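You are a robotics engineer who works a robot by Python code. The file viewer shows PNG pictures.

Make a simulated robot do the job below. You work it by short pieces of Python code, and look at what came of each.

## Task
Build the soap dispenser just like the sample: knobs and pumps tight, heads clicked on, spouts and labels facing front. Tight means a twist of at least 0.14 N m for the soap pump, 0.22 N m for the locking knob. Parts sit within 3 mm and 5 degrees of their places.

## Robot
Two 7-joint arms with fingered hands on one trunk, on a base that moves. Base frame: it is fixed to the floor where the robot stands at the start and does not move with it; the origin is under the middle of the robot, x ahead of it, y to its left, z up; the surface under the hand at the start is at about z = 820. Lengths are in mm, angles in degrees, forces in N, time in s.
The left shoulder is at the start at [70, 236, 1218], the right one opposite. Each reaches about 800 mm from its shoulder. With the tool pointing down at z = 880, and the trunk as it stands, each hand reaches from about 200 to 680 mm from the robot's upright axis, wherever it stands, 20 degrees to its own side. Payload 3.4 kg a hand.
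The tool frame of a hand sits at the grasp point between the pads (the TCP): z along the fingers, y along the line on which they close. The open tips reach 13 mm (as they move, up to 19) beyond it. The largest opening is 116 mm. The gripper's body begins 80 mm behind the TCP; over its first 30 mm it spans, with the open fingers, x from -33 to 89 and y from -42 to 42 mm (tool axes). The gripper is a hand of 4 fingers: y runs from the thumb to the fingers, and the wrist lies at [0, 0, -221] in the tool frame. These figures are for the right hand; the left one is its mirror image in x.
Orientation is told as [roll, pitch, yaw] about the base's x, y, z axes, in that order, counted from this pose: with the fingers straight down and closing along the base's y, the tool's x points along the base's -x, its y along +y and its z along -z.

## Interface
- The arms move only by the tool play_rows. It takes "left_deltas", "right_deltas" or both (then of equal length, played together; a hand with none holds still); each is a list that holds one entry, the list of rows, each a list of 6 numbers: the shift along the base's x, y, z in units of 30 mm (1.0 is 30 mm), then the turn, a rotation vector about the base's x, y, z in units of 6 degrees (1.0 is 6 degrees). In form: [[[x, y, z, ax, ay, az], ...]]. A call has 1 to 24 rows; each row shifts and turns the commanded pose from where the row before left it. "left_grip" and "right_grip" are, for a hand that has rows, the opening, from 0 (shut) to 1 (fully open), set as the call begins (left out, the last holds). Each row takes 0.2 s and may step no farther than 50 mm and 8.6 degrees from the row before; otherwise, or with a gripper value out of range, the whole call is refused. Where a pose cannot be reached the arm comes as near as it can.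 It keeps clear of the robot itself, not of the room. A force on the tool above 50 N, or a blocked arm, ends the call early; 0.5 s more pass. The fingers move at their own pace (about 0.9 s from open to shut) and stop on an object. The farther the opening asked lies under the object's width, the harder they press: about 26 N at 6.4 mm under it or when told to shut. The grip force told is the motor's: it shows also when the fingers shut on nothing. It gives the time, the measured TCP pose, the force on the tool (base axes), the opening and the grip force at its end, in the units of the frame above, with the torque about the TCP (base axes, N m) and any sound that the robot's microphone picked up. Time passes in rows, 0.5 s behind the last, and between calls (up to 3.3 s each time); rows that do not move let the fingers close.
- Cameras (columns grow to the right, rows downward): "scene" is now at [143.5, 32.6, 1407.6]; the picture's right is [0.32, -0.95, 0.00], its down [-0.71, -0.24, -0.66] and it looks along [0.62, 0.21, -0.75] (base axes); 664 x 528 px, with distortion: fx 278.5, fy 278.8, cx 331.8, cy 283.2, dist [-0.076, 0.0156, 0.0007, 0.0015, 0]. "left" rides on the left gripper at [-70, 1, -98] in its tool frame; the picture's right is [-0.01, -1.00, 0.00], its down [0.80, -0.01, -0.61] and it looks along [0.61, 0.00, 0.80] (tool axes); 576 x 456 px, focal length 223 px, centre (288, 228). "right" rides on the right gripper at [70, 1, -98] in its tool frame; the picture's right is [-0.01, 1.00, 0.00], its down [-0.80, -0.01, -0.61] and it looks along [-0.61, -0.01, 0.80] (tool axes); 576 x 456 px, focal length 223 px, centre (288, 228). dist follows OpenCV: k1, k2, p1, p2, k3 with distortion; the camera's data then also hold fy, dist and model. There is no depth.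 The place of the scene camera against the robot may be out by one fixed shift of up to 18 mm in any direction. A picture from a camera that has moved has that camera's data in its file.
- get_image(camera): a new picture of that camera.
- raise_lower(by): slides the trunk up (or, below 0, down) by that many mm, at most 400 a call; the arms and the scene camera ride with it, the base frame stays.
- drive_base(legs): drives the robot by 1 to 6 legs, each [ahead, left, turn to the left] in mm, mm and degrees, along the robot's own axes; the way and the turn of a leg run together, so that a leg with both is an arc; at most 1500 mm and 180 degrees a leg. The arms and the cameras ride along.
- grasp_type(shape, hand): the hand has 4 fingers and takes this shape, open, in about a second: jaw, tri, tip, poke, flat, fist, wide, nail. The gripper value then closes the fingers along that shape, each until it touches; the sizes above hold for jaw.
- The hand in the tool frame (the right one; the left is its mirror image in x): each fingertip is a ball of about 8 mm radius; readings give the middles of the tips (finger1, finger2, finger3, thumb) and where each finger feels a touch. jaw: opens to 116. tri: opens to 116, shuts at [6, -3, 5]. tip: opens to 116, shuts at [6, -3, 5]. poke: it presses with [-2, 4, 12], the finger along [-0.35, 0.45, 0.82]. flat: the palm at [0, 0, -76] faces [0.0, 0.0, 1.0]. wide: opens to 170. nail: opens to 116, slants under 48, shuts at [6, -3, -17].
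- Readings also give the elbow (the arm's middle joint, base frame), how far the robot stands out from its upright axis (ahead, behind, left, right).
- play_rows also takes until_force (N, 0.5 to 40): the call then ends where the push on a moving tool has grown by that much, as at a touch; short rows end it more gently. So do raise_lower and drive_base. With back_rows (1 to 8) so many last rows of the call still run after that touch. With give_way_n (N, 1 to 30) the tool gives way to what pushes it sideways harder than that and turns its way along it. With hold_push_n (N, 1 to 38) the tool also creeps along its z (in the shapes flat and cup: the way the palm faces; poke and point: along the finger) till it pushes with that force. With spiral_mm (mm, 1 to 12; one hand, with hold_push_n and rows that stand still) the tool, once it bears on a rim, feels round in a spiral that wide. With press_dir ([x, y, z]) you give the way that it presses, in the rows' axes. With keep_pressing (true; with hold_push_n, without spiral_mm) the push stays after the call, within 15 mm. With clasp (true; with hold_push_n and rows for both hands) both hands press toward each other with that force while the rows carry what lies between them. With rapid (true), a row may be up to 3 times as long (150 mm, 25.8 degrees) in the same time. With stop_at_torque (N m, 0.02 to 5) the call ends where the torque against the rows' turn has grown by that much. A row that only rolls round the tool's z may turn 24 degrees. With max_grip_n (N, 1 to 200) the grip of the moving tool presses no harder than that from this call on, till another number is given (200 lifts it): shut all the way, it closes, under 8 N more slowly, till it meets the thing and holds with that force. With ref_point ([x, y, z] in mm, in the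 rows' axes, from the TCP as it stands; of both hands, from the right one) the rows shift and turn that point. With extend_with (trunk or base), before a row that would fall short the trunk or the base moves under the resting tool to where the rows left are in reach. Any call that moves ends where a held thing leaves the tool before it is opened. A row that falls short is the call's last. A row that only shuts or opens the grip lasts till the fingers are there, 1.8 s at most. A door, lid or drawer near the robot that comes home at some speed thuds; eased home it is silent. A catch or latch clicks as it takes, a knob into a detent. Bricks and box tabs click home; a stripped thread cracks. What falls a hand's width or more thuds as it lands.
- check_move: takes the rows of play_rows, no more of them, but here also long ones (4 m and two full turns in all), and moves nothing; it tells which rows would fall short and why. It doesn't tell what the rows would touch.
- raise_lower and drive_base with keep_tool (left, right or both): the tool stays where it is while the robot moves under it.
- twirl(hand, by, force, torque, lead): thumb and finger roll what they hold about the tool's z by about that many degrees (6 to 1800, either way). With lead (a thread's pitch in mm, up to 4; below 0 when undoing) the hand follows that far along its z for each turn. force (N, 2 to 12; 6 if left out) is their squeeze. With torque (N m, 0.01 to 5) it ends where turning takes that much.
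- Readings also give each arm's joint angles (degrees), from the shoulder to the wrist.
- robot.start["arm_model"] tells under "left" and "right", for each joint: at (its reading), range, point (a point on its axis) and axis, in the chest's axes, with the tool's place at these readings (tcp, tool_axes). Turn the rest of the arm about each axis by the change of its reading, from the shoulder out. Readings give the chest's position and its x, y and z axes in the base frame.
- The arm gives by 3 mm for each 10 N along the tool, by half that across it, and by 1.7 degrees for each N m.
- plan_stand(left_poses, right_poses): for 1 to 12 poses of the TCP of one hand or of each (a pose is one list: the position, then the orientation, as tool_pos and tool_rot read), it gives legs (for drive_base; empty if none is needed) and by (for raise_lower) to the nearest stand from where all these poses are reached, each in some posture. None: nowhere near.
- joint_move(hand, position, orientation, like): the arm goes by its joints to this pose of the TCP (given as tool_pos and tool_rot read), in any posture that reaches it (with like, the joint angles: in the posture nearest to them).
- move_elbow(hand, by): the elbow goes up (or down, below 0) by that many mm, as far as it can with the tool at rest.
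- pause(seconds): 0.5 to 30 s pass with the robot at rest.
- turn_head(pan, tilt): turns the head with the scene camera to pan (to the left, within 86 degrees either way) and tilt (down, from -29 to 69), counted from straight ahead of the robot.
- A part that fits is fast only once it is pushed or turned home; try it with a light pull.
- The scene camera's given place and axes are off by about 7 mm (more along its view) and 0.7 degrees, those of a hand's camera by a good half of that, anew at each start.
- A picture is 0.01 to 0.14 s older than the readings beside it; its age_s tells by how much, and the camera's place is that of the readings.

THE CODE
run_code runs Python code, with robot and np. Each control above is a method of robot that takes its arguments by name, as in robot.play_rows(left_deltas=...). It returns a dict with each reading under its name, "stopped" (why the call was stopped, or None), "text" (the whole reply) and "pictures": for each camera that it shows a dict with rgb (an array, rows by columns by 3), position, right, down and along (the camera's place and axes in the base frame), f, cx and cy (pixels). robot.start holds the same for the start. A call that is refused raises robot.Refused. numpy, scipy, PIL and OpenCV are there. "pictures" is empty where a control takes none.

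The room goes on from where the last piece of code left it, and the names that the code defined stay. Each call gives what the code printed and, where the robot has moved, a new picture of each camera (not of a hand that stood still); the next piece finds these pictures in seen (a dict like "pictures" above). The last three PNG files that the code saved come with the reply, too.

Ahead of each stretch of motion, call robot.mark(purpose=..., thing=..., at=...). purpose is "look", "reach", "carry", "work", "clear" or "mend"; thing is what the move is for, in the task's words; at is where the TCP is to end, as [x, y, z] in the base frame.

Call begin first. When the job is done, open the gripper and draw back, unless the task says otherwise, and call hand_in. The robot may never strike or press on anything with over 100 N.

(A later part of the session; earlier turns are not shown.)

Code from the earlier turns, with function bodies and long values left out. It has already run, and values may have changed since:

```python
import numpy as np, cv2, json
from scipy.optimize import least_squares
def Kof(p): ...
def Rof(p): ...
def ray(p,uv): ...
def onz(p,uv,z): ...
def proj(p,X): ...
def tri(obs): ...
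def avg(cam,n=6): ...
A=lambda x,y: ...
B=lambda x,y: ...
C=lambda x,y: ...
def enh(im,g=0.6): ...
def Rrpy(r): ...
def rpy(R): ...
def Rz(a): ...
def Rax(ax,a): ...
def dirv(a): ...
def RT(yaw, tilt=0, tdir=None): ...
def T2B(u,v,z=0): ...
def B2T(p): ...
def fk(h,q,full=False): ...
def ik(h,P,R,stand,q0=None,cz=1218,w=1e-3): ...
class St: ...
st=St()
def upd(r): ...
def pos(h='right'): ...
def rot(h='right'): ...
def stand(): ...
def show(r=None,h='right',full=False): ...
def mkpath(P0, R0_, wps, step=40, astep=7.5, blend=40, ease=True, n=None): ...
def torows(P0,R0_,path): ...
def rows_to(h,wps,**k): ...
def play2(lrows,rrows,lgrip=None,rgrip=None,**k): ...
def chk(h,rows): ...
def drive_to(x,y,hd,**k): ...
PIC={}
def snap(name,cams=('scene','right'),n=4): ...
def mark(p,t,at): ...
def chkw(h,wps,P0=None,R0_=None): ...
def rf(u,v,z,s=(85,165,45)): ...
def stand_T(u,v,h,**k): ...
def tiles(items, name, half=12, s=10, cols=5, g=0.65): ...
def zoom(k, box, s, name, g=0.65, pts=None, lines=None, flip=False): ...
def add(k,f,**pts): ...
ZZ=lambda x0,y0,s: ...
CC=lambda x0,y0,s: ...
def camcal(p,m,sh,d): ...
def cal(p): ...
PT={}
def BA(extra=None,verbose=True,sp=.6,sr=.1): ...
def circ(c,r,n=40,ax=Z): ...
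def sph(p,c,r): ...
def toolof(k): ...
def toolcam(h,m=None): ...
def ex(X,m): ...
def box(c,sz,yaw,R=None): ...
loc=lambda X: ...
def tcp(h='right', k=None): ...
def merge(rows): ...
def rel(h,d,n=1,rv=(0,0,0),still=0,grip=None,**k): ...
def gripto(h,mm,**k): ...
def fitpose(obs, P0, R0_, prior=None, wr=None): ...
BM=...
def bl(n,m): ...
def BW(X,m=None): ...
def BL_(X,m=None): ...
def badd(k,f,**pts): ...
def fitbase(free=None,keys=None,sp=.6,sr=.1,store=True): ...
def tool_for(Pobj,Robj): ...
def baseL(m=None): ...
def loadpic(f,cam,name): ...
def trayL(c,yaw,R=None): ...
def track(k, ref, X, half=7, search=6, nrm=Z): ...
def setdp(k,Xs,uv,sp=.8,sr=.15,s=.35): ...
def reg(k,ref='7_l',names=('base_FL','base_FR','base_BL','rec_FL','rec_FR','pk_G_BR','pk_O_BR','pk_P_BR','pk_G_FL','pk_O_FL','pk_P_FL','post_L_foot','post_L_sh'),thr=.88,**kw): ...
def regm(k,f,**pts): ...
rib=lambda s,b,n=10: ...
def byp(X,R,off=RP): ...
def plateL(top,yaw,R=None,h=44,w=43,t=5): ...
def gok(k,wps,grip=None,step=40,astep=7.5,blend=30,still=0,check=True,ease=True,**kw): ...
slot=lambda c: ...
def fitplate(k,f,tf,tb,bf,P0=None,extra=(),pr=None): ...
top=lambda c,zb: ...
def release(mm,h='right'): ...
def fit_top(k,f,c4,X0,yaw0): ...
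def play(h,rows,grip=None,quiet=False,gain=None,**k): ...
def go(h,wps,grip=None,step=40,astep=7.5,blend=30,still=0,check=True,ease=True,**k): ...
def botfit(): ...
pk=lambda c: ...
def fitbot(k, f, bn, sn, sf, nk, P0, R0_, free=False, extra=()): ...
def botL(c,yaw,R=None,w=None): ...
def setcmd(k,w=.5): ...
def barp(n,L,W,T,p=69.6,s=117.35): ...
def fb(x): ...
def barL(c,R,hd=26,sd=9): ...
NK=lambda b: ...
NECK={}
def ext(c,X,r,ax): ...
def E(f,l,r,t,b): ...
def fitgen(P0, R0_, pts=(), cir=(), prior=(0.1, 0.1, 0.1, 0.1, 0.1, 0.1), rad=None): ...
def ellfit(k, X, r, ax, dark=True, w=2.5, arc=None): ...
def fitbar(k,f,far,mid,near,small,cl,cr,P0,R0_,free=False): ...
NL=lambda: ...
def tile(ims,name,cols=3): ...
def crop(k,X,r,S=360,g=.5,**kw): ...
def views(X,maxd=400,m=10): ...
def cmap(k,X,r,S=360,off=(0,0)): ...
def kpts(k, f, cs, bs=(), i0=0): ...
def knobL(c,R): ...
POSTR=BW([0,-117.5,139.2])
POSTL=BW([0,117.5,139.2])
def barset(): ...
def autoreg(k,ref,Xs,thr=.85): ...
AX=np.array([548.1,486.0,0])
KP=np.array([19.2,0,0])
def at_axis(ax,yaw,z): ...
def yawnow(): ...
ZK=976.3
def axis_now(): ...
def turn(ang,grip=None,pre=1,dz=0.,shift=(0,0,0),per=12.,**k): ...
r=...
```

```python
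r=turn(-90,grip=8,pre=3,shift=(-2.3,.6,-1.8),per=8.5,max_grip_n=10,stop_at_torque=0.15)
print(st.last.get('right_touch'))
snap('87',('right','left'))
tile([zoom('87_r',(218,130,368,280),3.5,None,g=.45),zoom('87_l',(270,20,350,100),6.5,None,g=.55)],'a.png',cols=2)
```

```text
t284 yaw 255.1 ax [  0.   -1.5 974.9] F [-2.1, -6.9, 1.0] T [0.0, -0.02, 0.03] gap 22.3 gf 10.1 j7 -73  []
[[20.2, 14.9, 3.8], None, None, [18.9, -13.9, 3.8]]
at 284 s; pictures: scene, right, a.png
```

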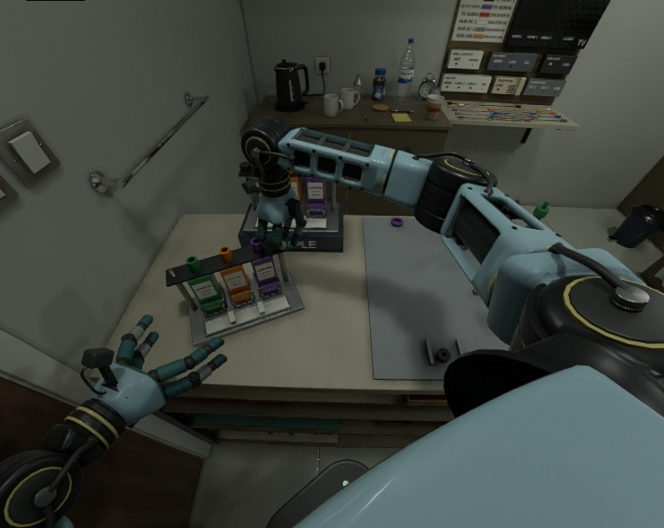

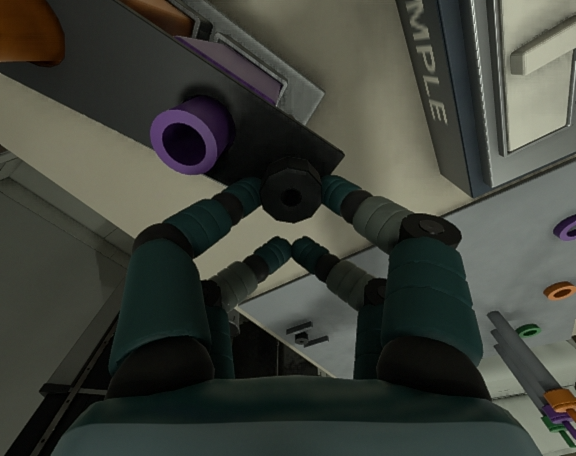

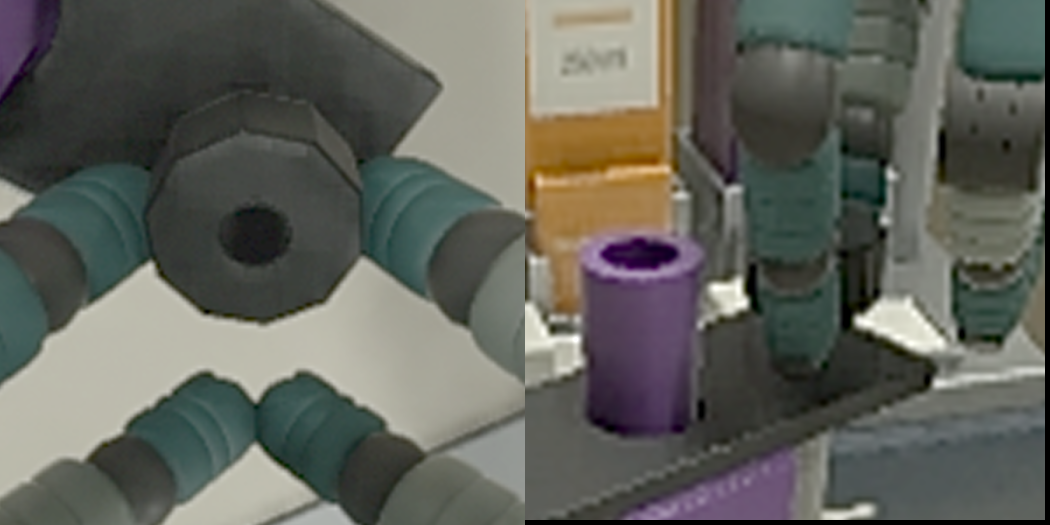

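```python
r=turn(90,grip=37,pre=1,per=8.5)
snap('88',('right','left'))
tile([zoom('88_r',(218,130,368,280),3.5,None,g=.45),zoom('88_l',(270,20,350,100),6.5,None,g=.55)],'a.png',cols=2)
# raw image motion of the holder in the static left camera
def shift2(k0,k1,X,h=9):
    u=proj(cal(k0),X);a=cv2.cvtColor(PIC[k0]['rgb'],cv2.COLOR_RGB2GRAY).astype(np.float32);b=cv2.cvtColor(PIC[k1]['rgb'],cv2.COLOR_RGB2GRAY).astype(np.float32)
    p=np.array([[u]],np.float32);q,s,e=cv2.calcOpticalFlowPyrLK(a.astype(np.uint8),b.astype(np.uint8),p,None,winSize=(2*h+1,2*h+1),maxLevel=1);return (q-p).ravel()
for n,X in(('baseFL',BW(bl('base_FL',BM))),('baseFR',BW(bl('base_FR',BM))),('postL',POSTL),('neckP',BW(NECK['P'])),('neckG',BW(NECK['G'])),('ref ring',PT['ringP']),('ref mat',PT['matFL'])): print(n,shift2('83_l','87_l',X).round(2),shift2('83_l','88_l',X).round(2))
```

```text
t288 yaw 344.7 ax [  2.5   1.8 975.3] F [-0.4, -0.5, 0.3] T [0.01, 0.01, -0.03] gap 37.3 gf 0.0 j7 -168  []
baseFL [-0.39  0.12] [0.04 0.04]
baseFR [-0.6   0.25] [ 0.1  -0.09]
postL [-0.58  0.62] [0.03 0.1 ]
neckP [0.03 0.44] [-0.41  0.32]
neckG [-0.63  0.67] [-0.01  0.15]
ref ring [-0.42  0.11] [0.03 0.13]
ref mat [-0.29  0.11] [-0.    0.06]
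at 288 s; pictures: scene, right, a.png
```

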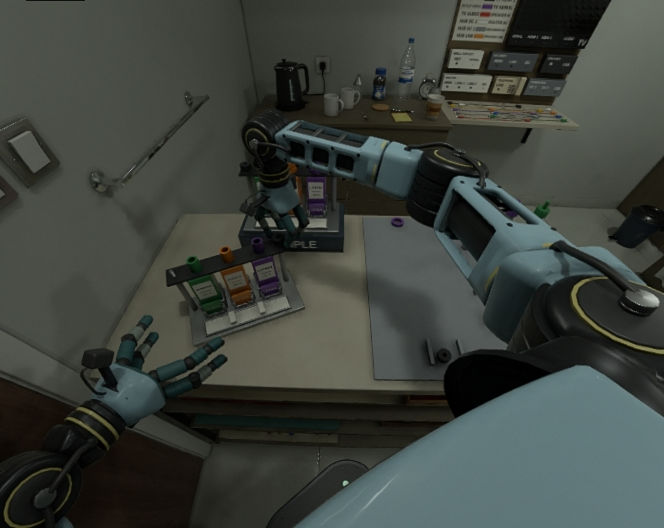

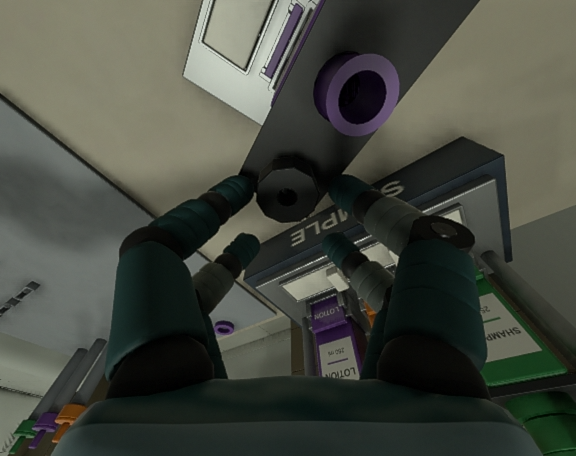

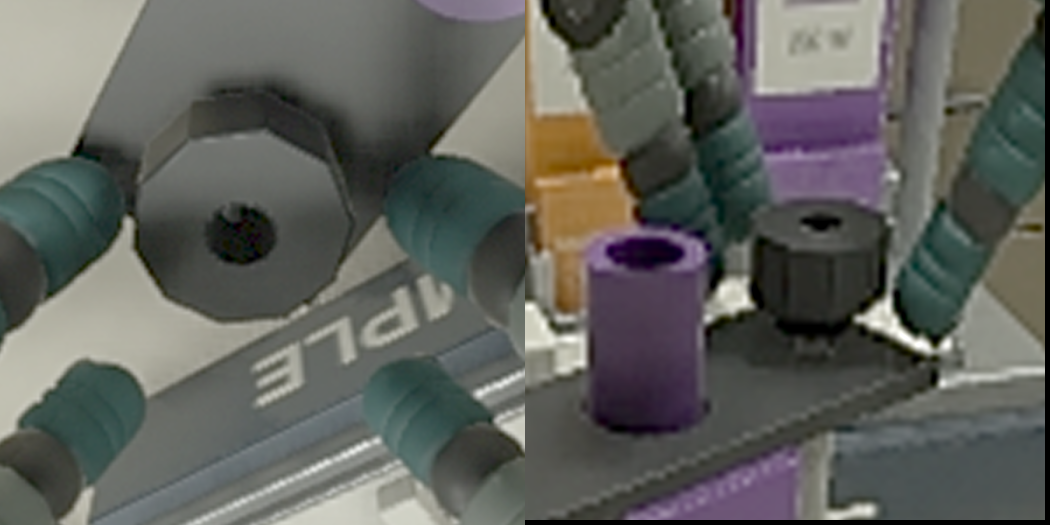

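```python
def knob_dz(k,ref='86_l',X=None,refs=None):
    # height change of the knob's top in the static left camera
    X=POSTR+[0,0,9] if X is None else X
    s=shift2(ref,k,X,h=5)-np.mean([shift2(ref,k,Y) for Y in (refs or [BW(bl('base_FR',BM)),BW(NECK['O']),POSTL])],0)
    g=proj(cal(ref),X+[0,0,1])-proj(cal(ref),X);return float(s@g/(g@g))
print(knob_dz('88_l'))
r=turn(-90,grip=8,pre=3,shift=(-1.2,-1.6,0),per=8.5,max_grip_n=10,stop_at_torque=0.15,give_way_n=2)
print(st.last.get('right_touch'))
if not r['stopped']:
    r=turn(344-yawnow(),grip=37,pre=1,per=8.5)
snap('89',('right','left'));print(knob_dz('89_l'))
tile([zoom('89_r',(218,130,368,280),3.5,None,g=.45),zoom('89_l',(270,20,350,100),6.5,None,g=.55)],'a.png',cols=2)
```

```text
-0.23437567871513723
t292 yaw 255.6 ax [ -0.4  -2.2 973.6] F [-2.7, -4.3, 0.0] T [-0.03, 0.03, 0.07] gap 22.4 gf 9.8 j7 -74  []
[[19.8, 14.3, 4.1], None, None, [19.2, -14.7, 3.9]]
t296 yaw 343.5 ax [  2.   -1.  975.6] F [0.0, -0.5, -0.5] T [-0.01, 0.01, -0.03] gap 37.9 gf 0.1 j7 -167  []
-0.44173439626675176
at 297 s; pictures: scene, right, a.png
```

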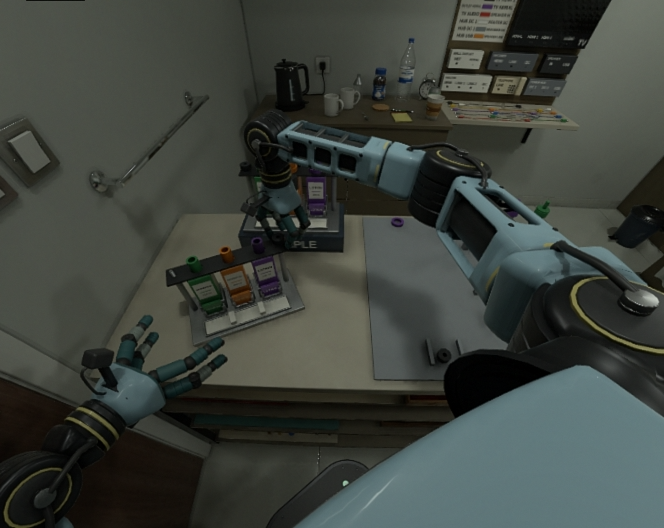

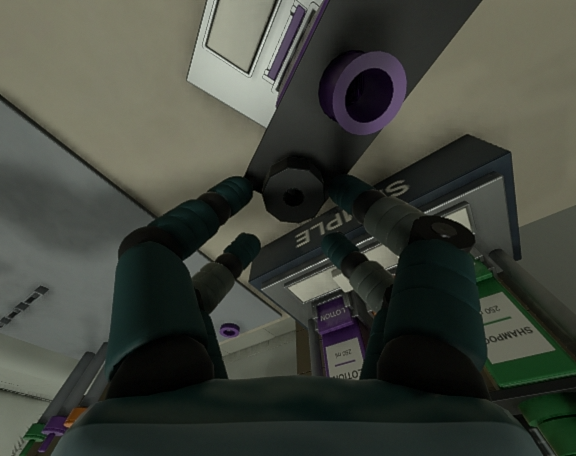

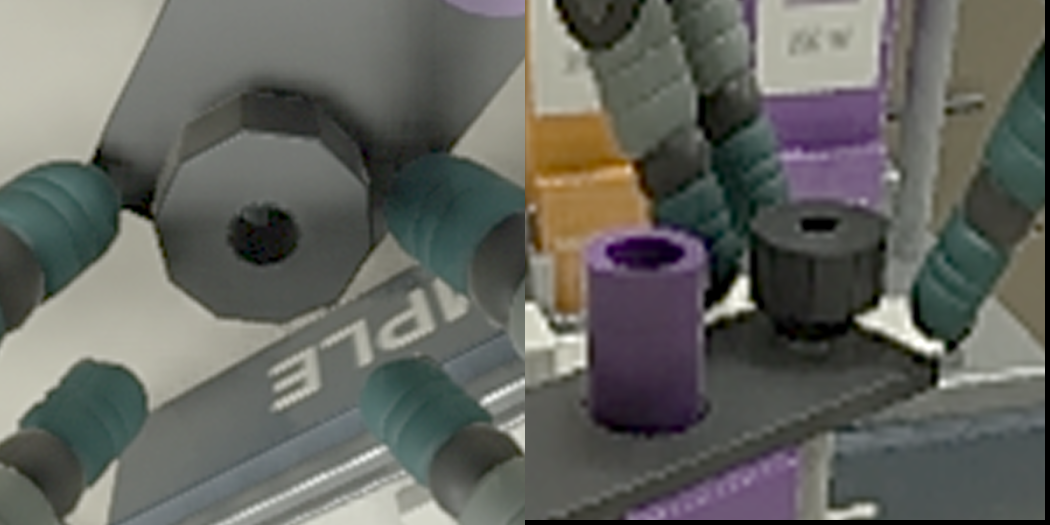

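```python
KP=np.array([20.,-.4,0])
def cycle(y0,y1,shift=(0,0,0),tq=.15,gf=10,openmm=39,pre=2):
    r=turn(y1-y0,grip=8,pre=pre,shift=shift,per=8.5,max_grip_n=gf,stop_at_torque=tq,give_way_n=2)
    if r['stopped']: return False
    turn(y0-yawnow(),grip=openmm,pre=1,per=8.5);return True
sh=1.5*dirv(164)+1.0*dirv(74)
for i in range(3):
    ok=cycle(345,253,shift=sh+[0,0,-.3] if i==0 else (0,0,-.3))
    snap('90',('right','left'));print('  dz',knob_dz('90_l'))
    if not ok: break
tile([zoom('90_r',(218,130,368,280),3.5,None,g=.45),zoom('90_l',(270,20,350,100),6.5,None,g=.55)],'a.png',cols=2)
```

```text
t300 yaw 251.5 ax [ -0.8  -0.2 974.8] F [-0.6, -1.0, 0.4] T [-0.02, -0.02, 0.05] gap 23.3 gf 6.4 j7 -69  []
t304 yaw 345.4 ax [ -1.   -0.9 975. ] F [0.0, 0.0, 0.6] T [-0.02, 0.02, -0.03] gap 39.9 gf 0.0 j7 -169  []
  dz -0.7536806304998441
t307 yaw 252.9 ax [  0.4   1.4 974.9] F [2.1, 2.0, -0.4] T [0.01, -0.01, 0.01] gap 20.8 gf 10.2 j7 -70  []
t311 yaw 345.0 ax [ -1.1   0.6 973.2] F [0.0, 0.2, 0.1] T [-0.02, 0.0, 0.02] gap 39.2 gf 0.0 j7 -168  []
  dz -1.1013609198666738
t315 yaw 252.5 ax [ -0.7   2.4 973.2] F [2.8, 1.0, -0.3] T [0.02, -0.04, 0.04] gap 20.6 gf 10.0 j7 -70  []
t318 yaw 345.1 ax [ -1.3   1.5 975.2] F [-0.1, 0.4, -0.3] T [-0.02, -0.01, -0.02] gap 39.4 gf 0.0 j7 -168  []
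  dz -1.378844543706916
at 318 s; pictures: scene, right, a.png
```

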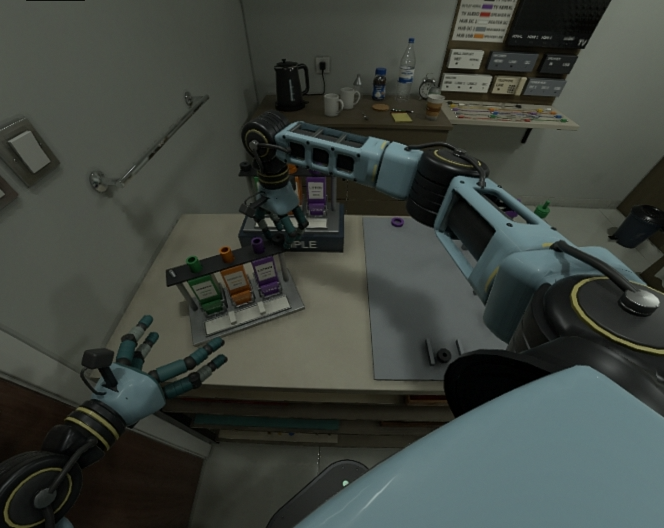

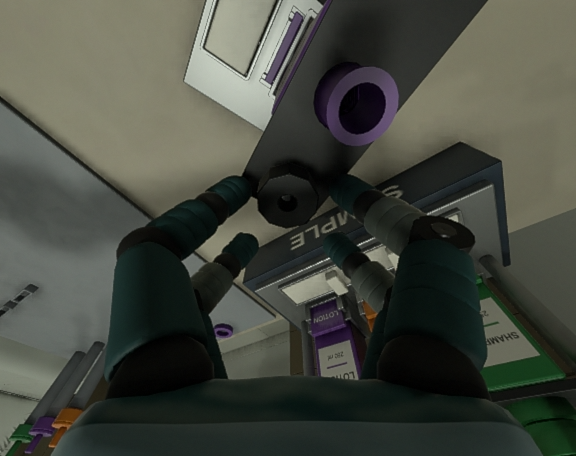

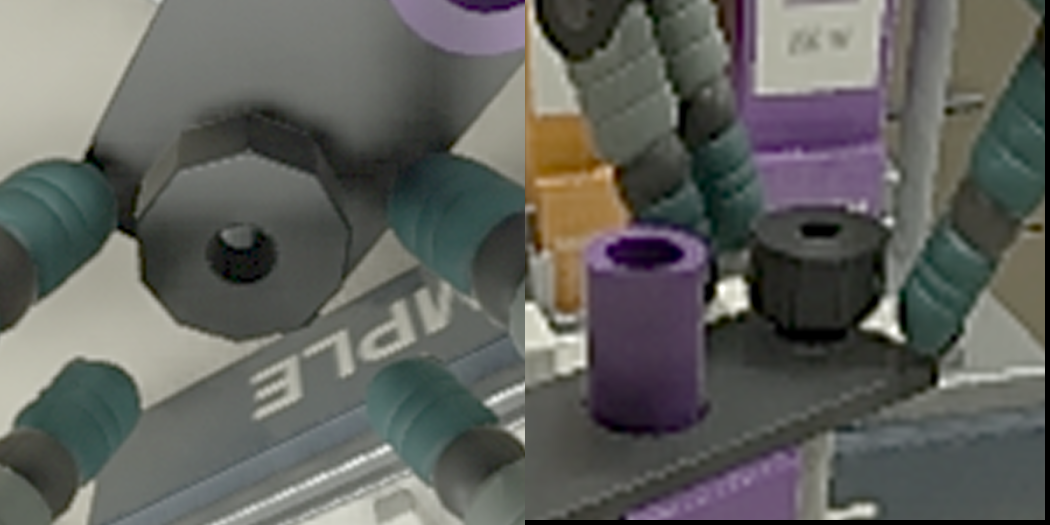

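```python
def holefit(k,X0,r=4.5,w=2.6,sign=1,it=3,ch=None):
    p=PIC[k];g=p['rgb'].astype(np.float32);g=g.mean(2) if ch is None else g@np.array(ch,np.float32);g=cv2.GaussianBlur(g,(0,0),.7);c=cal(k);X=np.array(X0,float)
    for _ in range(it):
        Q=[];W=[]
        for t in np.linspace(0,2*np.pi,40,endpoint=False):
            d=np.array([np.cos(t),np.sin(t),0]);rr=np.linspace(r-w,r+w,33);u=proj(c,X+rr[:,None]*d).astype(np.float32)
            v=cv2.remap(g,u[None,:,0],u[None,:,1],cv2.INTER_CUBIC)[0];gr=np.gradient(v)*sign if sign else np.abs(np.gradient(v));i=gr.argmax();Q.append(X[:2]+rr[i]*d[:2]);W.append(max(gr[i],0))
        Q=np.array(Q);W=np.minimum(np.array(W),np.median(W));W/=W.max()+1e-9
        s=least_squares(lambda x:W*(np.linalg.norm(Q-x,axis=1)-r),X[:2],loss='cauchy',f_scale=.25);X[:2]=s.x;w=max(w*.6,1.)
    return X,np.median(np.abs(s.fun))
def knob_in_tool(k,ztop):
    Pt,Rt_=toolof(k);X0=Pt+Rt_@KP;X0[2]=ztop-((pos('right')[2]+Pt[2])/2-Pt[2])
    X,q=holefit(k,X0);return Rt_.T@(X-Pt),q,X
ZT0=832.8+148.7
for k,dz in(('90_r',-1.4),):
    e,q,X=knob_in_tool(k,ZT0+dz);print(e,q)
    zoom(k,(238,150,338,240),7,'a.png',g=.45,lines=[circ(X,4.5),circ(X,14.3)])
```

```text
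[17.43 -1.49 -5.48] 0.2757853270713786
at 318 s; pictures: a.png
```

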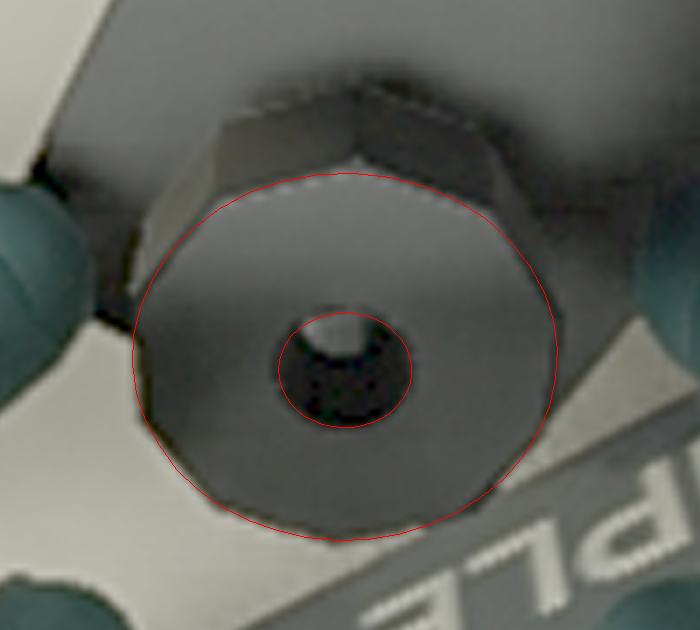

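```python
def run_strokes(n,y0,y1,ztop0,dzfun,tag,tq=.15):
    for i in range(n):
        dz=dzfun(tag+'_l');e,q,X=knob_in_tool(tag+'_r',ztop0+dz)
        err=e-np.array([19.8,0,-2.]);err[:2]=np.clip(err[:2]*.7,-2,2);err[2]=np.clip(err[2],0,.6)
        if q>.6: err[:2]=0
        print('  dz %.2f'%dz,e.round(1),round(q,2))
        ok=cycle(y0,y1,shift=rot('right')@err,tq=tq)
        snap(tag,('right','left'))
        if not ok: return False
    return True
ok=run_strokes(8,345,253,ZT0,knob_dz,'90')
print(ok,knob_dz('90_l'))
tile([zoom('90_r',(218,130,368,280),3.5,None,g=.45),zoom('90_l',(270,20,350,100),6.5,None,g=.55)],'a.png',cols=2)
```

```text
dz -1.38 [17.5 -1.4 -5.5] 0.31
t322 yaw 252.4 ax [  0.3   1.4 973.5] F [2.1, 1.5, 0.2] T [0.0, -0.02, -0.02] gap 21.7 gf 9.5 j7 -70  []
t325 yaw 345.3 ax [  0.4   1.8 973.5] F [1.1, 0.1, 0.6] T [-0.05, 0.04, 0.02] gap 39.4 gf 0.0 j7 -169  []
  dz -1.78 [19.7 -1.6 -5.9] 0.21
t329 yaw 253.6 ax [  0.6   1.9 972. ] F [0.0, 0.0, -0.2] T [-0.01, -0.01, 0.01] gap 20.9 gf 9.7 j7 -71  []
t333 yaw 344.9 ax [ -1.1  -0.8 973.9] F [-0.3, 0.3, -0.6] T [0.01, -0.01, 0.0] gap 38.9 gf 0.1 j7 -168  []
  dz -2.18 [19.1 -0.4 -5.2] 0.17
t337 yaw 253.0 ax [ -1.6   0.6 973.4] F [1.5, 2.4, 0.4] T [0.01, 0.01, 0.03] gap 20.8 gf 10.2 j7 -70  []
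t340 yaw 344.9 ax [  0.2   0.1 974.5] F [-1.3, -0.1, 0.0] T [-0.01, -0.02, -0.02] gap 38.9 gf 0.0 j7 -168  []
  dz -2.52 [19.8 -0.6 -4.8] 0.21
t344 yaw 252.6 ax [ -1.1   0.4 973.8] F [1.7, 1.8, -0.5] T [-0.04, -0.04, 0.07] gap 22.3 gf 10.4 j7 -70  []
t347 yaw 345.2 ax [ -0.4   2.6 975.6] F [-0.2, -0.5, -0.6] T [0.0, -0.01, 0.0] gap 38.3 gf 0.0 j7 -169  []
  dz -2.87 [19.6 -1.8 -3.5] 0.23
t351 yaw 253.1 ax [  0.6   1.5 973.9] F [1.5, 1.6, 0.9] T [0.02, -0.02, 0.02] gap 22.9 gf 10.0 j7 -70  []
t355 yaw 345.1 ax [  0.9   0.2 974.6] F [-0.6, -0.5, 0.2] T [0.03, -0.01, -0.01] gap 39.2 gf 0.1 j7 -169  []
  dz -3.26 [20.1 -0.4 -3.7] 0.23
t359 yaw 253.4 ax [ -1.    1.3 975.2] F [-2.1, 0.1, -0.8] T [-0.02, 0.01, 0.06] gap 20.7 gf 9.9 j7 -71  []
t362 yaw 345.0 ax [ -1.4   1.  975.7] F [0.3, -0.4, -0.5] T [-0.01, 0.03, -0.01] gap 38.7 gf 0.0 j7 -168  []
  dz -3.57 [19.5 -1.1 -2.3] 0.25
t366 yaw 253.0 ax [ -0.2   0.4 974.4] F [-0.2, 0.8, 0.8] T [-0.01, -0.01, 0.07] gap 21.0 gf 10.2 j7 -71  []
t370 yaw 345.0 ax [  0.4  -0.1 975.4] F [-0.1, 0.5, 0.5] T [-0.03, -0.05, 0.01] gap 38.4 gf 0.0 j7 -168  []
  dz -3.80 [20.2 -0.6 -2.7] 0.28
t373 yaw 253.2 ax [  0.4   0.5 974.4] F [-1.5, 1.4, -0.7] T [-0.04, 0.01, 0.07] gap 19.3 gf 10.7 j7 -71  []
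t377 yaw 344.9 ax [ -1.6  -0.4 975.1] F [-0.2, -0.2, -0.6] T [-0.02, 0.02, -0.04] gap 39.2 gf 0.0 j7 -168  []
True -4.02244853325504
at 377 s; pictures: scene, a.png
```

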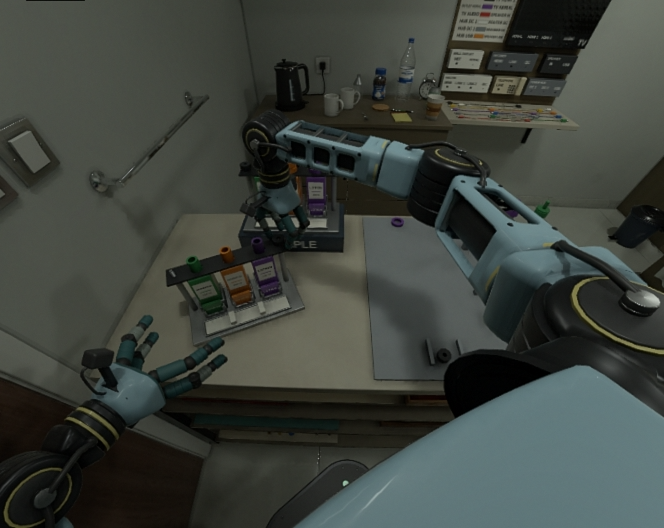

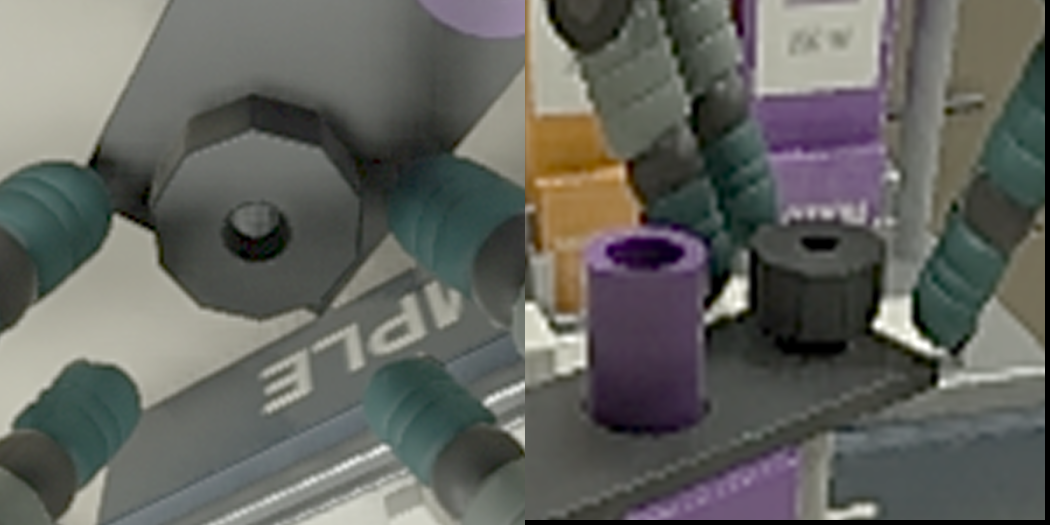

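```python
ok=run_strokes(4,345,253,ZT0,knob_dz,'90')
print(ok,knob_dz('90_l'))
tile([zoom('90_r',(218,130,368,280),3.5,None,g=.45),zoom('90_l',(290,40,340,90),10.5,None,g=.45)],'a.png',cols=2)
```

```text
dz -4.02 [19.2  0.5 -2.6] 0.28
t381 yaw 252.1 ax [ -0.2   1.8 974.3] F [0.4, 2.7, 0.1] T [0.01, 0.02, 0.05] gap 20.6 gf 10.0 j7 -69  []
t385 yaw 345.1 ax [ -0.2   1.  976.6] F [-0.2, 0.2, 0.0] T [-0.04, 0.0, 0.04] gap 38.9 gf 0.0 j7 -168  []
  dz -4.40 [19.1 -0.8 -1.5] 0.21
t388 yaw 253.3 ax [ -0.2   0.3 974.3] F [0.4, 1.5, 0.6] T [-0.03, -0.01, 0.07] gap 22.7 gf 10.0 j7 -71  []
t392 yaw 345.0 ax [  0.9  -0.7 975.5] F [0.9, 1.0, -1.0] T [-0.03, 0.02, 0.02] gap 39.6 gf 0.1 j7 -168  []
  dz -4.70 [20.5  0.7 -1.2] 0.23
t396 yaw 252.9 ax [ -0.7   0.2 974.5] F [0.1, 2.5, 0.9] T [-0.02, -0.03, 0.06] gap 20.3 gf 9.8 j7 -70  []
t400 yaw 345.1 ax [  0.1  -0.3 975.5] F [-0.8, -0.8, -0.3] T [0.02, 0.01, 0.0] gap 38.4 gf 0.0 j7 -168  []
  dz -4.94 [19.2  0.2 -1.4] 0.28
t403 yaw 280.7 ax [  0.6  -1.8 973.6] F [2.2, -3.2, -0.5] T [-0.06, -0.01, 0.13] gap 21.1 gf 10.3 j7 -100 stopped in row 11 (right hand): the torque grew by the amount asked; the commanded pose is now the measured one []
False 2.058393351419871
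at 403 s; pictures: scene, right, a.png
```

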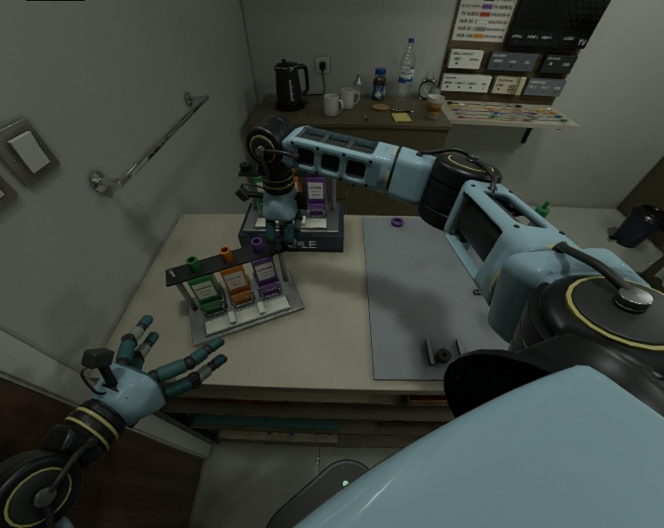

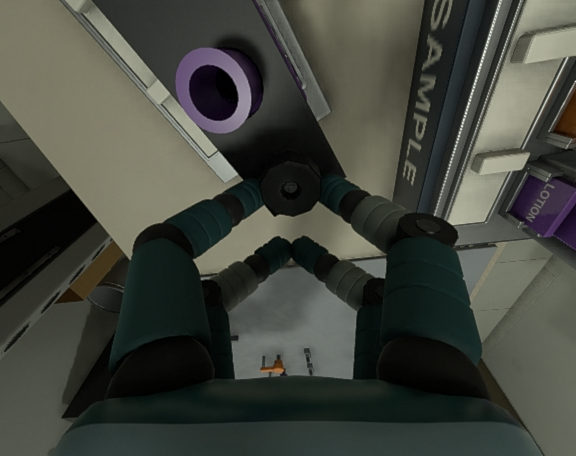

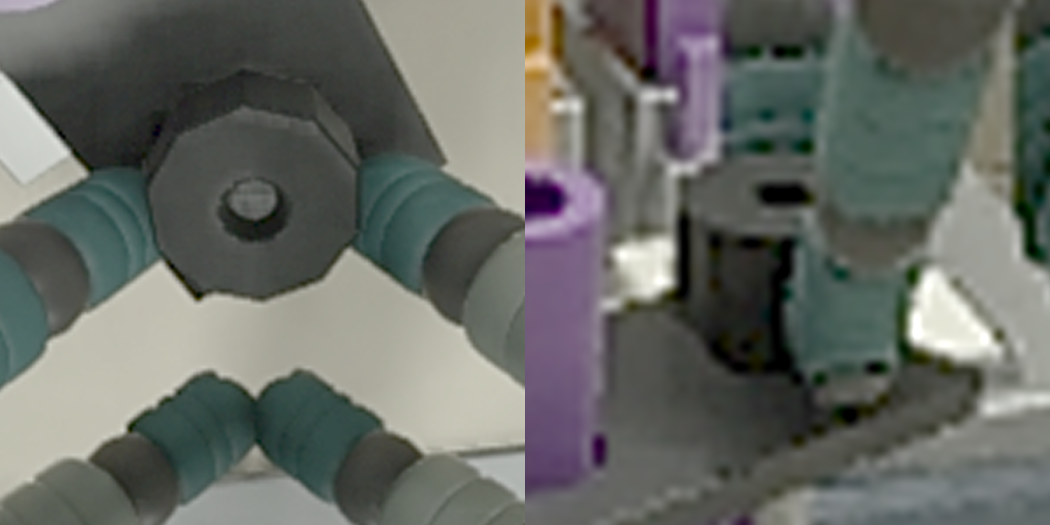

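```python
turn(36,grip=38,pre=1,per=8.5)
snap('91',('right','left'));dz=knob_dz('91_l');e,q,X=knob_in_tool('91_r',ZT0+dz);print(dz,e,q)
tile([zoom('91_r',(238,140,338,240),5.2,None,g=.45,lines=[circ(X,4.5)]),zoom('91_l',(290,40,340,90),10.4,None,g=.45)],'a.png',cols=2)
```

```text
t406 yaw 316.6 ax [ -0.8  -0.9 974.3] F [-0.5, -0.1, 0.6] T [0.02, -0.03, 0.02] gap 37.6 gf 0.0 j7 -138  []
-4.143634363286248 [20.21  0.82 -3.69] 0.24182129351653026
at 406 s; pictures: scene, right, a.png
```

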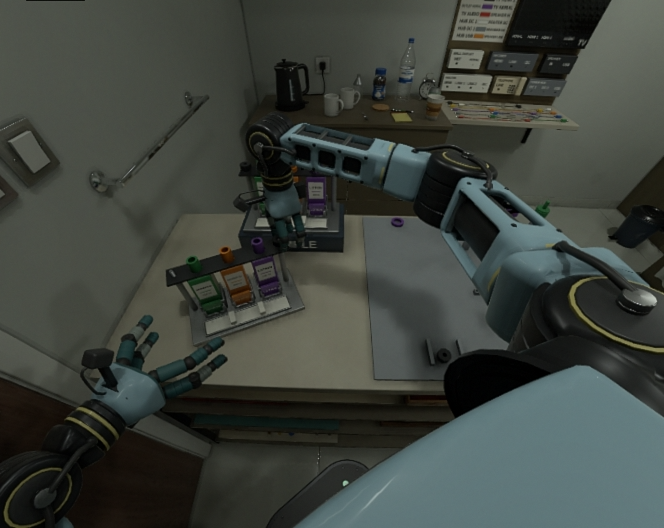

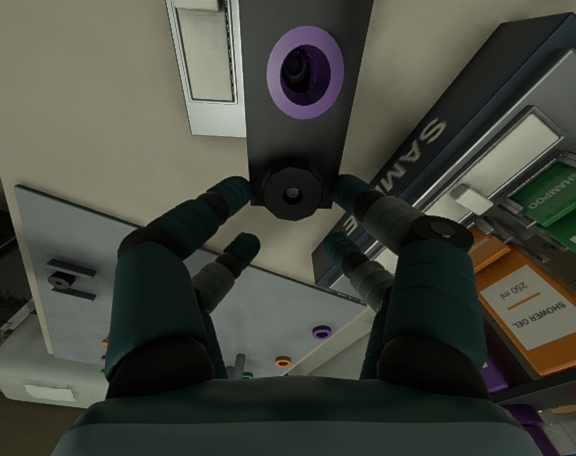

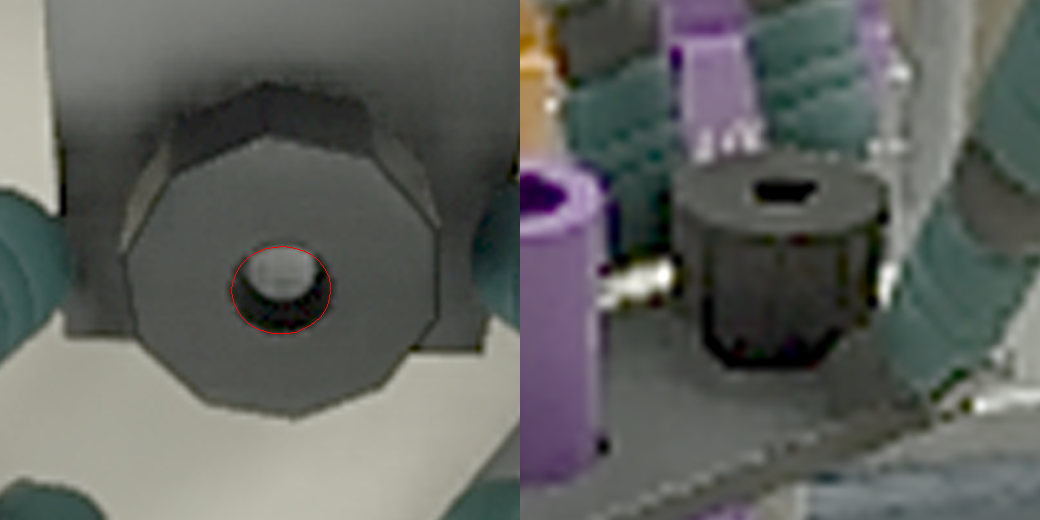

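```python
def taxis(r):
    F=np.array(r.get('right_mean force',r['right_contact_force']));T=np.array(r['right_wrist_torque']);rr=rot('right')@KP/1000
    return T[2]-np.cross(rr,F)[2]
st.cmd=tcp()
r=rel('right',rot('right')@[0,.7,0],1,still=4,grip=0,max_grip_n=24);print(st.last.get('right_touch'),taxis(st.last))
r=turn(-30,pre=0,per=2.,stop_at_torque=0.30);print('torque about the post',taxis(r),st.last.get('right_touch'))
snap('92',('right','left'))
tile([zoom(k,(238,140,338,240),5.2,None,g=.45) for k in('91_r','92_r')],'a.png',cols=2)
```

```text
R t 409.3 stop: None pos=[562.5, 471.3, 973.9] rot=[0.0, 0.0, -43.6] force=[1.3, -2.2, -0.2] torque=[-0.04, -0.06, -0.02] gap=16.7 force=23.9 joint angles=[77.5, 41.9, -74.5, 74.5, -101.1, 94.2, -137.9]
    | left_mean force: [0.0, 0.13, -0.05]
    | right_mean force: [0.88, -0.38, 0.01]
    | right_touch: [[20.3, 15.0, 4.1], -, -, [19.7, -13.0, 3.8]]
    | right joints allow a turn about the tool's z of: [310.0, -30.0]
    lag [-0.09 -0.57 -0.07]
[[20.3, 15.0, 4.1], None, None, [19.7, -13.0, 3.8]] -0.013726132843050777
t414 yaw 292.4 ax [ -0.8  -0.3 974.4] F [-0.4, -0.5, 0.0] T [-0.02, 0.03, 0.15] gap 16.4 gf 23.7 j7 -112 stopped in row 14 (right hand): the torque grew by the amount asked; the commanded pose is now the measured one []
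torque about the post 0.1386691458819423 [[18.3, 14.7, 3.7], None, None, [17.9, -14.6, 4.3]]
at 415 s; pictures: scene, right, a.png
```

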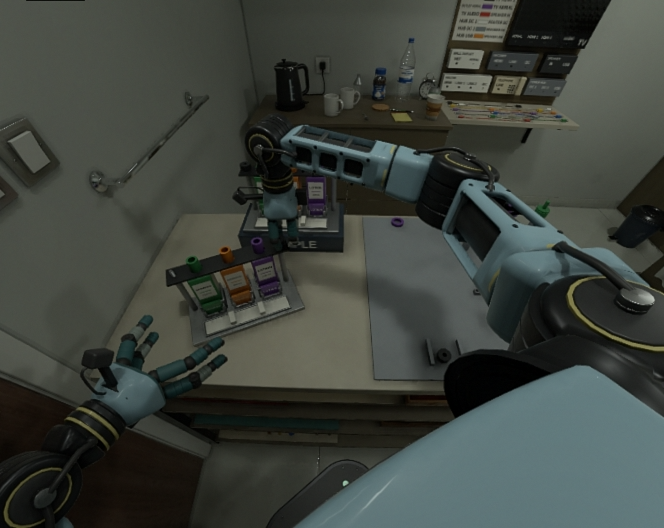

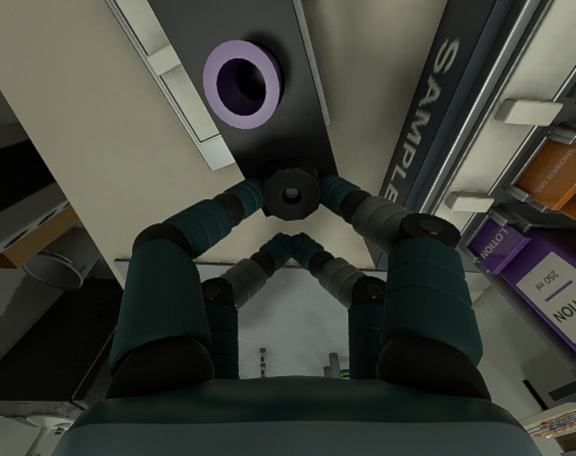

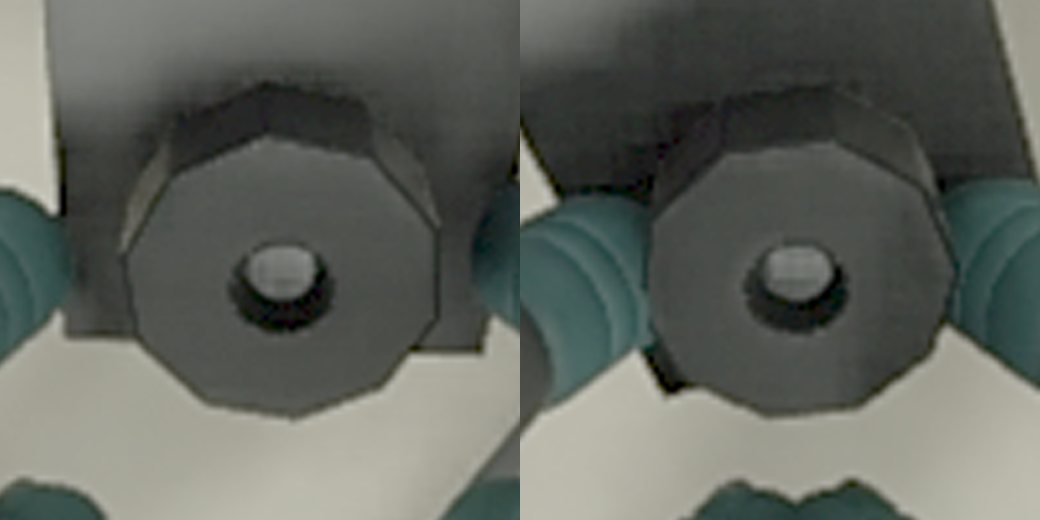

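```python
print(st.last['right_fingertips'])
r=turn(-12,pre=0,per=4.);print('torque about the post',taxis(r),st.last.get('right_touch'),st.last['right_fingertips'])
for i in range(4):
    g=robot.get_image(camera='right');print(g.get('time'),g.get('right_wrist_torque'),g.get('right_contact_force'))
snap('93',('right','left'))
tile([zoom(k,(238,140,338,240),5.2,None,g=.45) for k in('92_r','93_r')],'a.png',cols=2)
```

```text
[[19.3, 19.6, 4.2], [-18.8, 4.6, 3.2], [-18.6, -4.3, 2.9], [17.4, -19.2, 4.0]]
t416 yaw 280.2 ax [ -0.   -2.  973.2] F [-1.3, -4.5, 1.0] T [-0.03, 0.01, 0.08] gap 16.5 gf 24.4 j7 -100  []
torque about the post 0.03679438374071598 [[20.2, 15.6, 4.0], None, None, [19.4, -13.9, 4.0]] [[18.8, 19.0, 4.2], [-18.8, 4.6, 3.2], [-18.6, -4.3, 2.9], [17.4, -19.2, 4.0]]
None None None
None None None
None None None
None None None
at 416 s; pictures: scene, right, a.png
```

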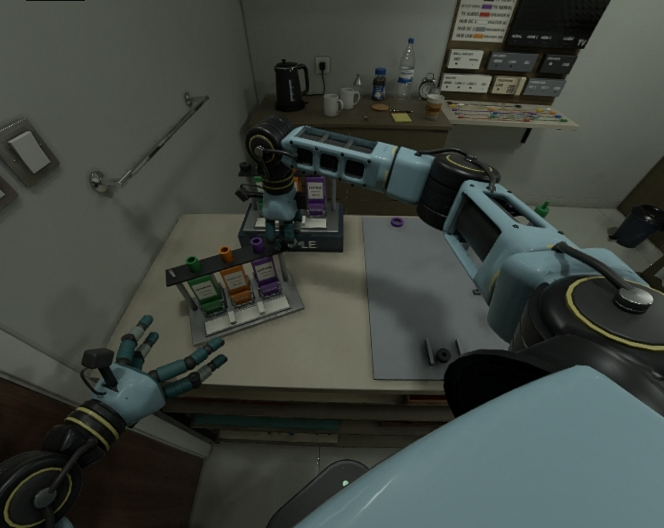

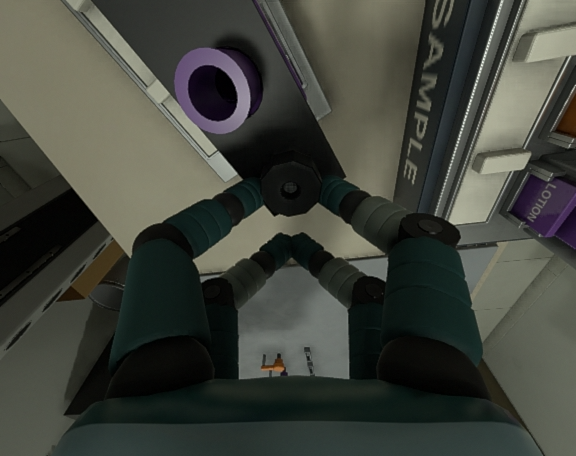

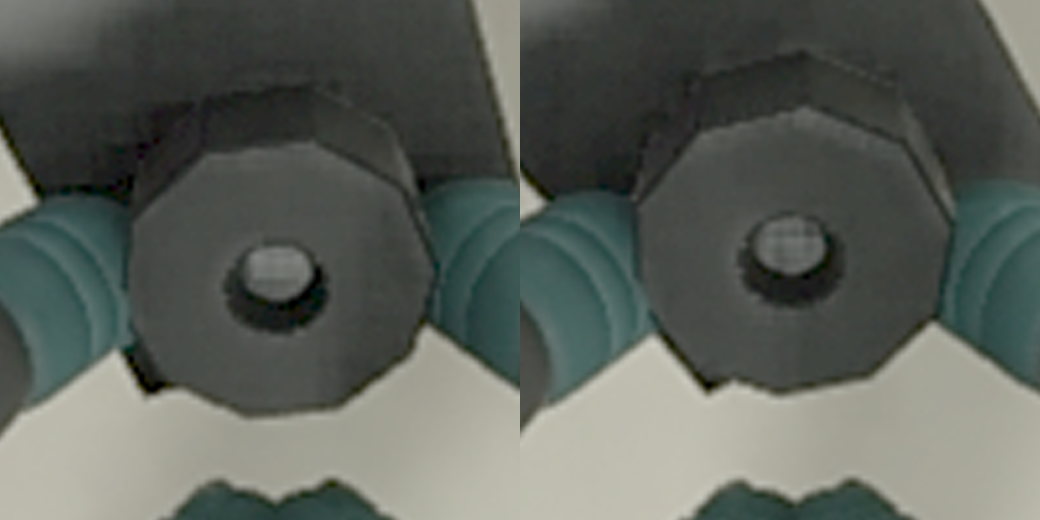

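```python
turn(34,grip=38,pre=1,per=8.5)
snap('94',('right','left'));e,q,X=knob_in_tool('94_r',ZT0-5.1);print(e,q)
def kphase(k,X):
    # azimuth (base, mod 36) of the knob's corners from the edges of its top face
    p=PIC[k];g=cv2.GaussianBlur(p['rgb'].astype(np.float32).mean(2),(0,0),.6);c=cal(k);best=[]
    t=np.radians(np.arange(0,360,2.));d=np.c_[np.cos(t),np.sin(t),0*t]
    def S(r): u=proj(c,X+r[:,None]*d).astype(np.float32);return cv2.remap(g,u[None,:,0],u[None,:,1],cv2.INTER_CUBIC)[0]
    for ph in np.arange(0,36,1.):
        for R_ in(14.4,14.7,15.):
            a=np.radians((np.degrees(t)-ph)%36-18);r=R_*np.cos(np.radians(18))/np.cos(a)
            best.append((np.minimum(np.abs(S(r+.3)-S(r-.3)),8).mean(),ph,R_))
    return max(best)
for k in('91_r','92_r','93_r','94_r'): print(k,kphase(k,knob_in_tool(k,ZT0-5.1)[2]))
st.cmd=tcp();err=e-[19.6,0,e[2]]
r=rel('right',rot('right')@err*.8,1,still=5,grip=5/116,max_grip_n=45);print(st.last.get('right_touch'),st.last['right_fingertips'])
snap('95',('right',))
tile([zoom(k,(228,140,348,280),4.3,None,g=.45) for k in('94_r','95_r')],'a.png',cols=2)
```

```text
t419 yaw 313.9 ax [ -1.4   0.4 974.1] F [0.9, 0.4, -0.1] T [0.02, 0.03, -0.01] gap 39.4 gf 0.0 j7 -135  []
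[18.79  0.04 -2.87] 0.33216408502474265
91_r (np.float32(7.099828), np.float64(34.0), 14.4)
92_r (np.float32(6.8672743), np.float64(29.0), 14.7)
93_r (np.float32(6.3590217), np.float64(23.0), 15.0)
94_r (np.float32(6.84332), np.float64(24.0), 14.4)
R t 421.0 stop: None pos=[561.4, 470.7, 971.7] rot=[0.2, -0.3, -46.0] force=[-1.4, 0.7, 0.6] torque=[0.0, -0.06, 0.08] gap=21.9 force=25.8 joint angles=[77.3, 42.0, -74.5, 74.7, -101.2, 94.1, -135.3]
    | left_mean force: [0.19, 0.16, 0.33]
    | right_mean force: [-1.13, 0.2, 0.21]
    | right_touch: [[17.7, 14.7, 5.0], -, -, [19.2, -14.8, 4.2]]
    | right joints allow a turn about the tool's z of: [310.0, -30.0]
    lag [-0.29 -0.09 -1.95]
[[17.7, 14.7, 5.0], None, None, [19.2, -14.8, 4.2]] [[19.5, 20.5, 4.0], [-19.1, 4.5, -1.3], [-19.3, -4.8, -0.9], [18.0, -19.7, 3.5]]
at 421 s; pictures: scene, right, a.png
```

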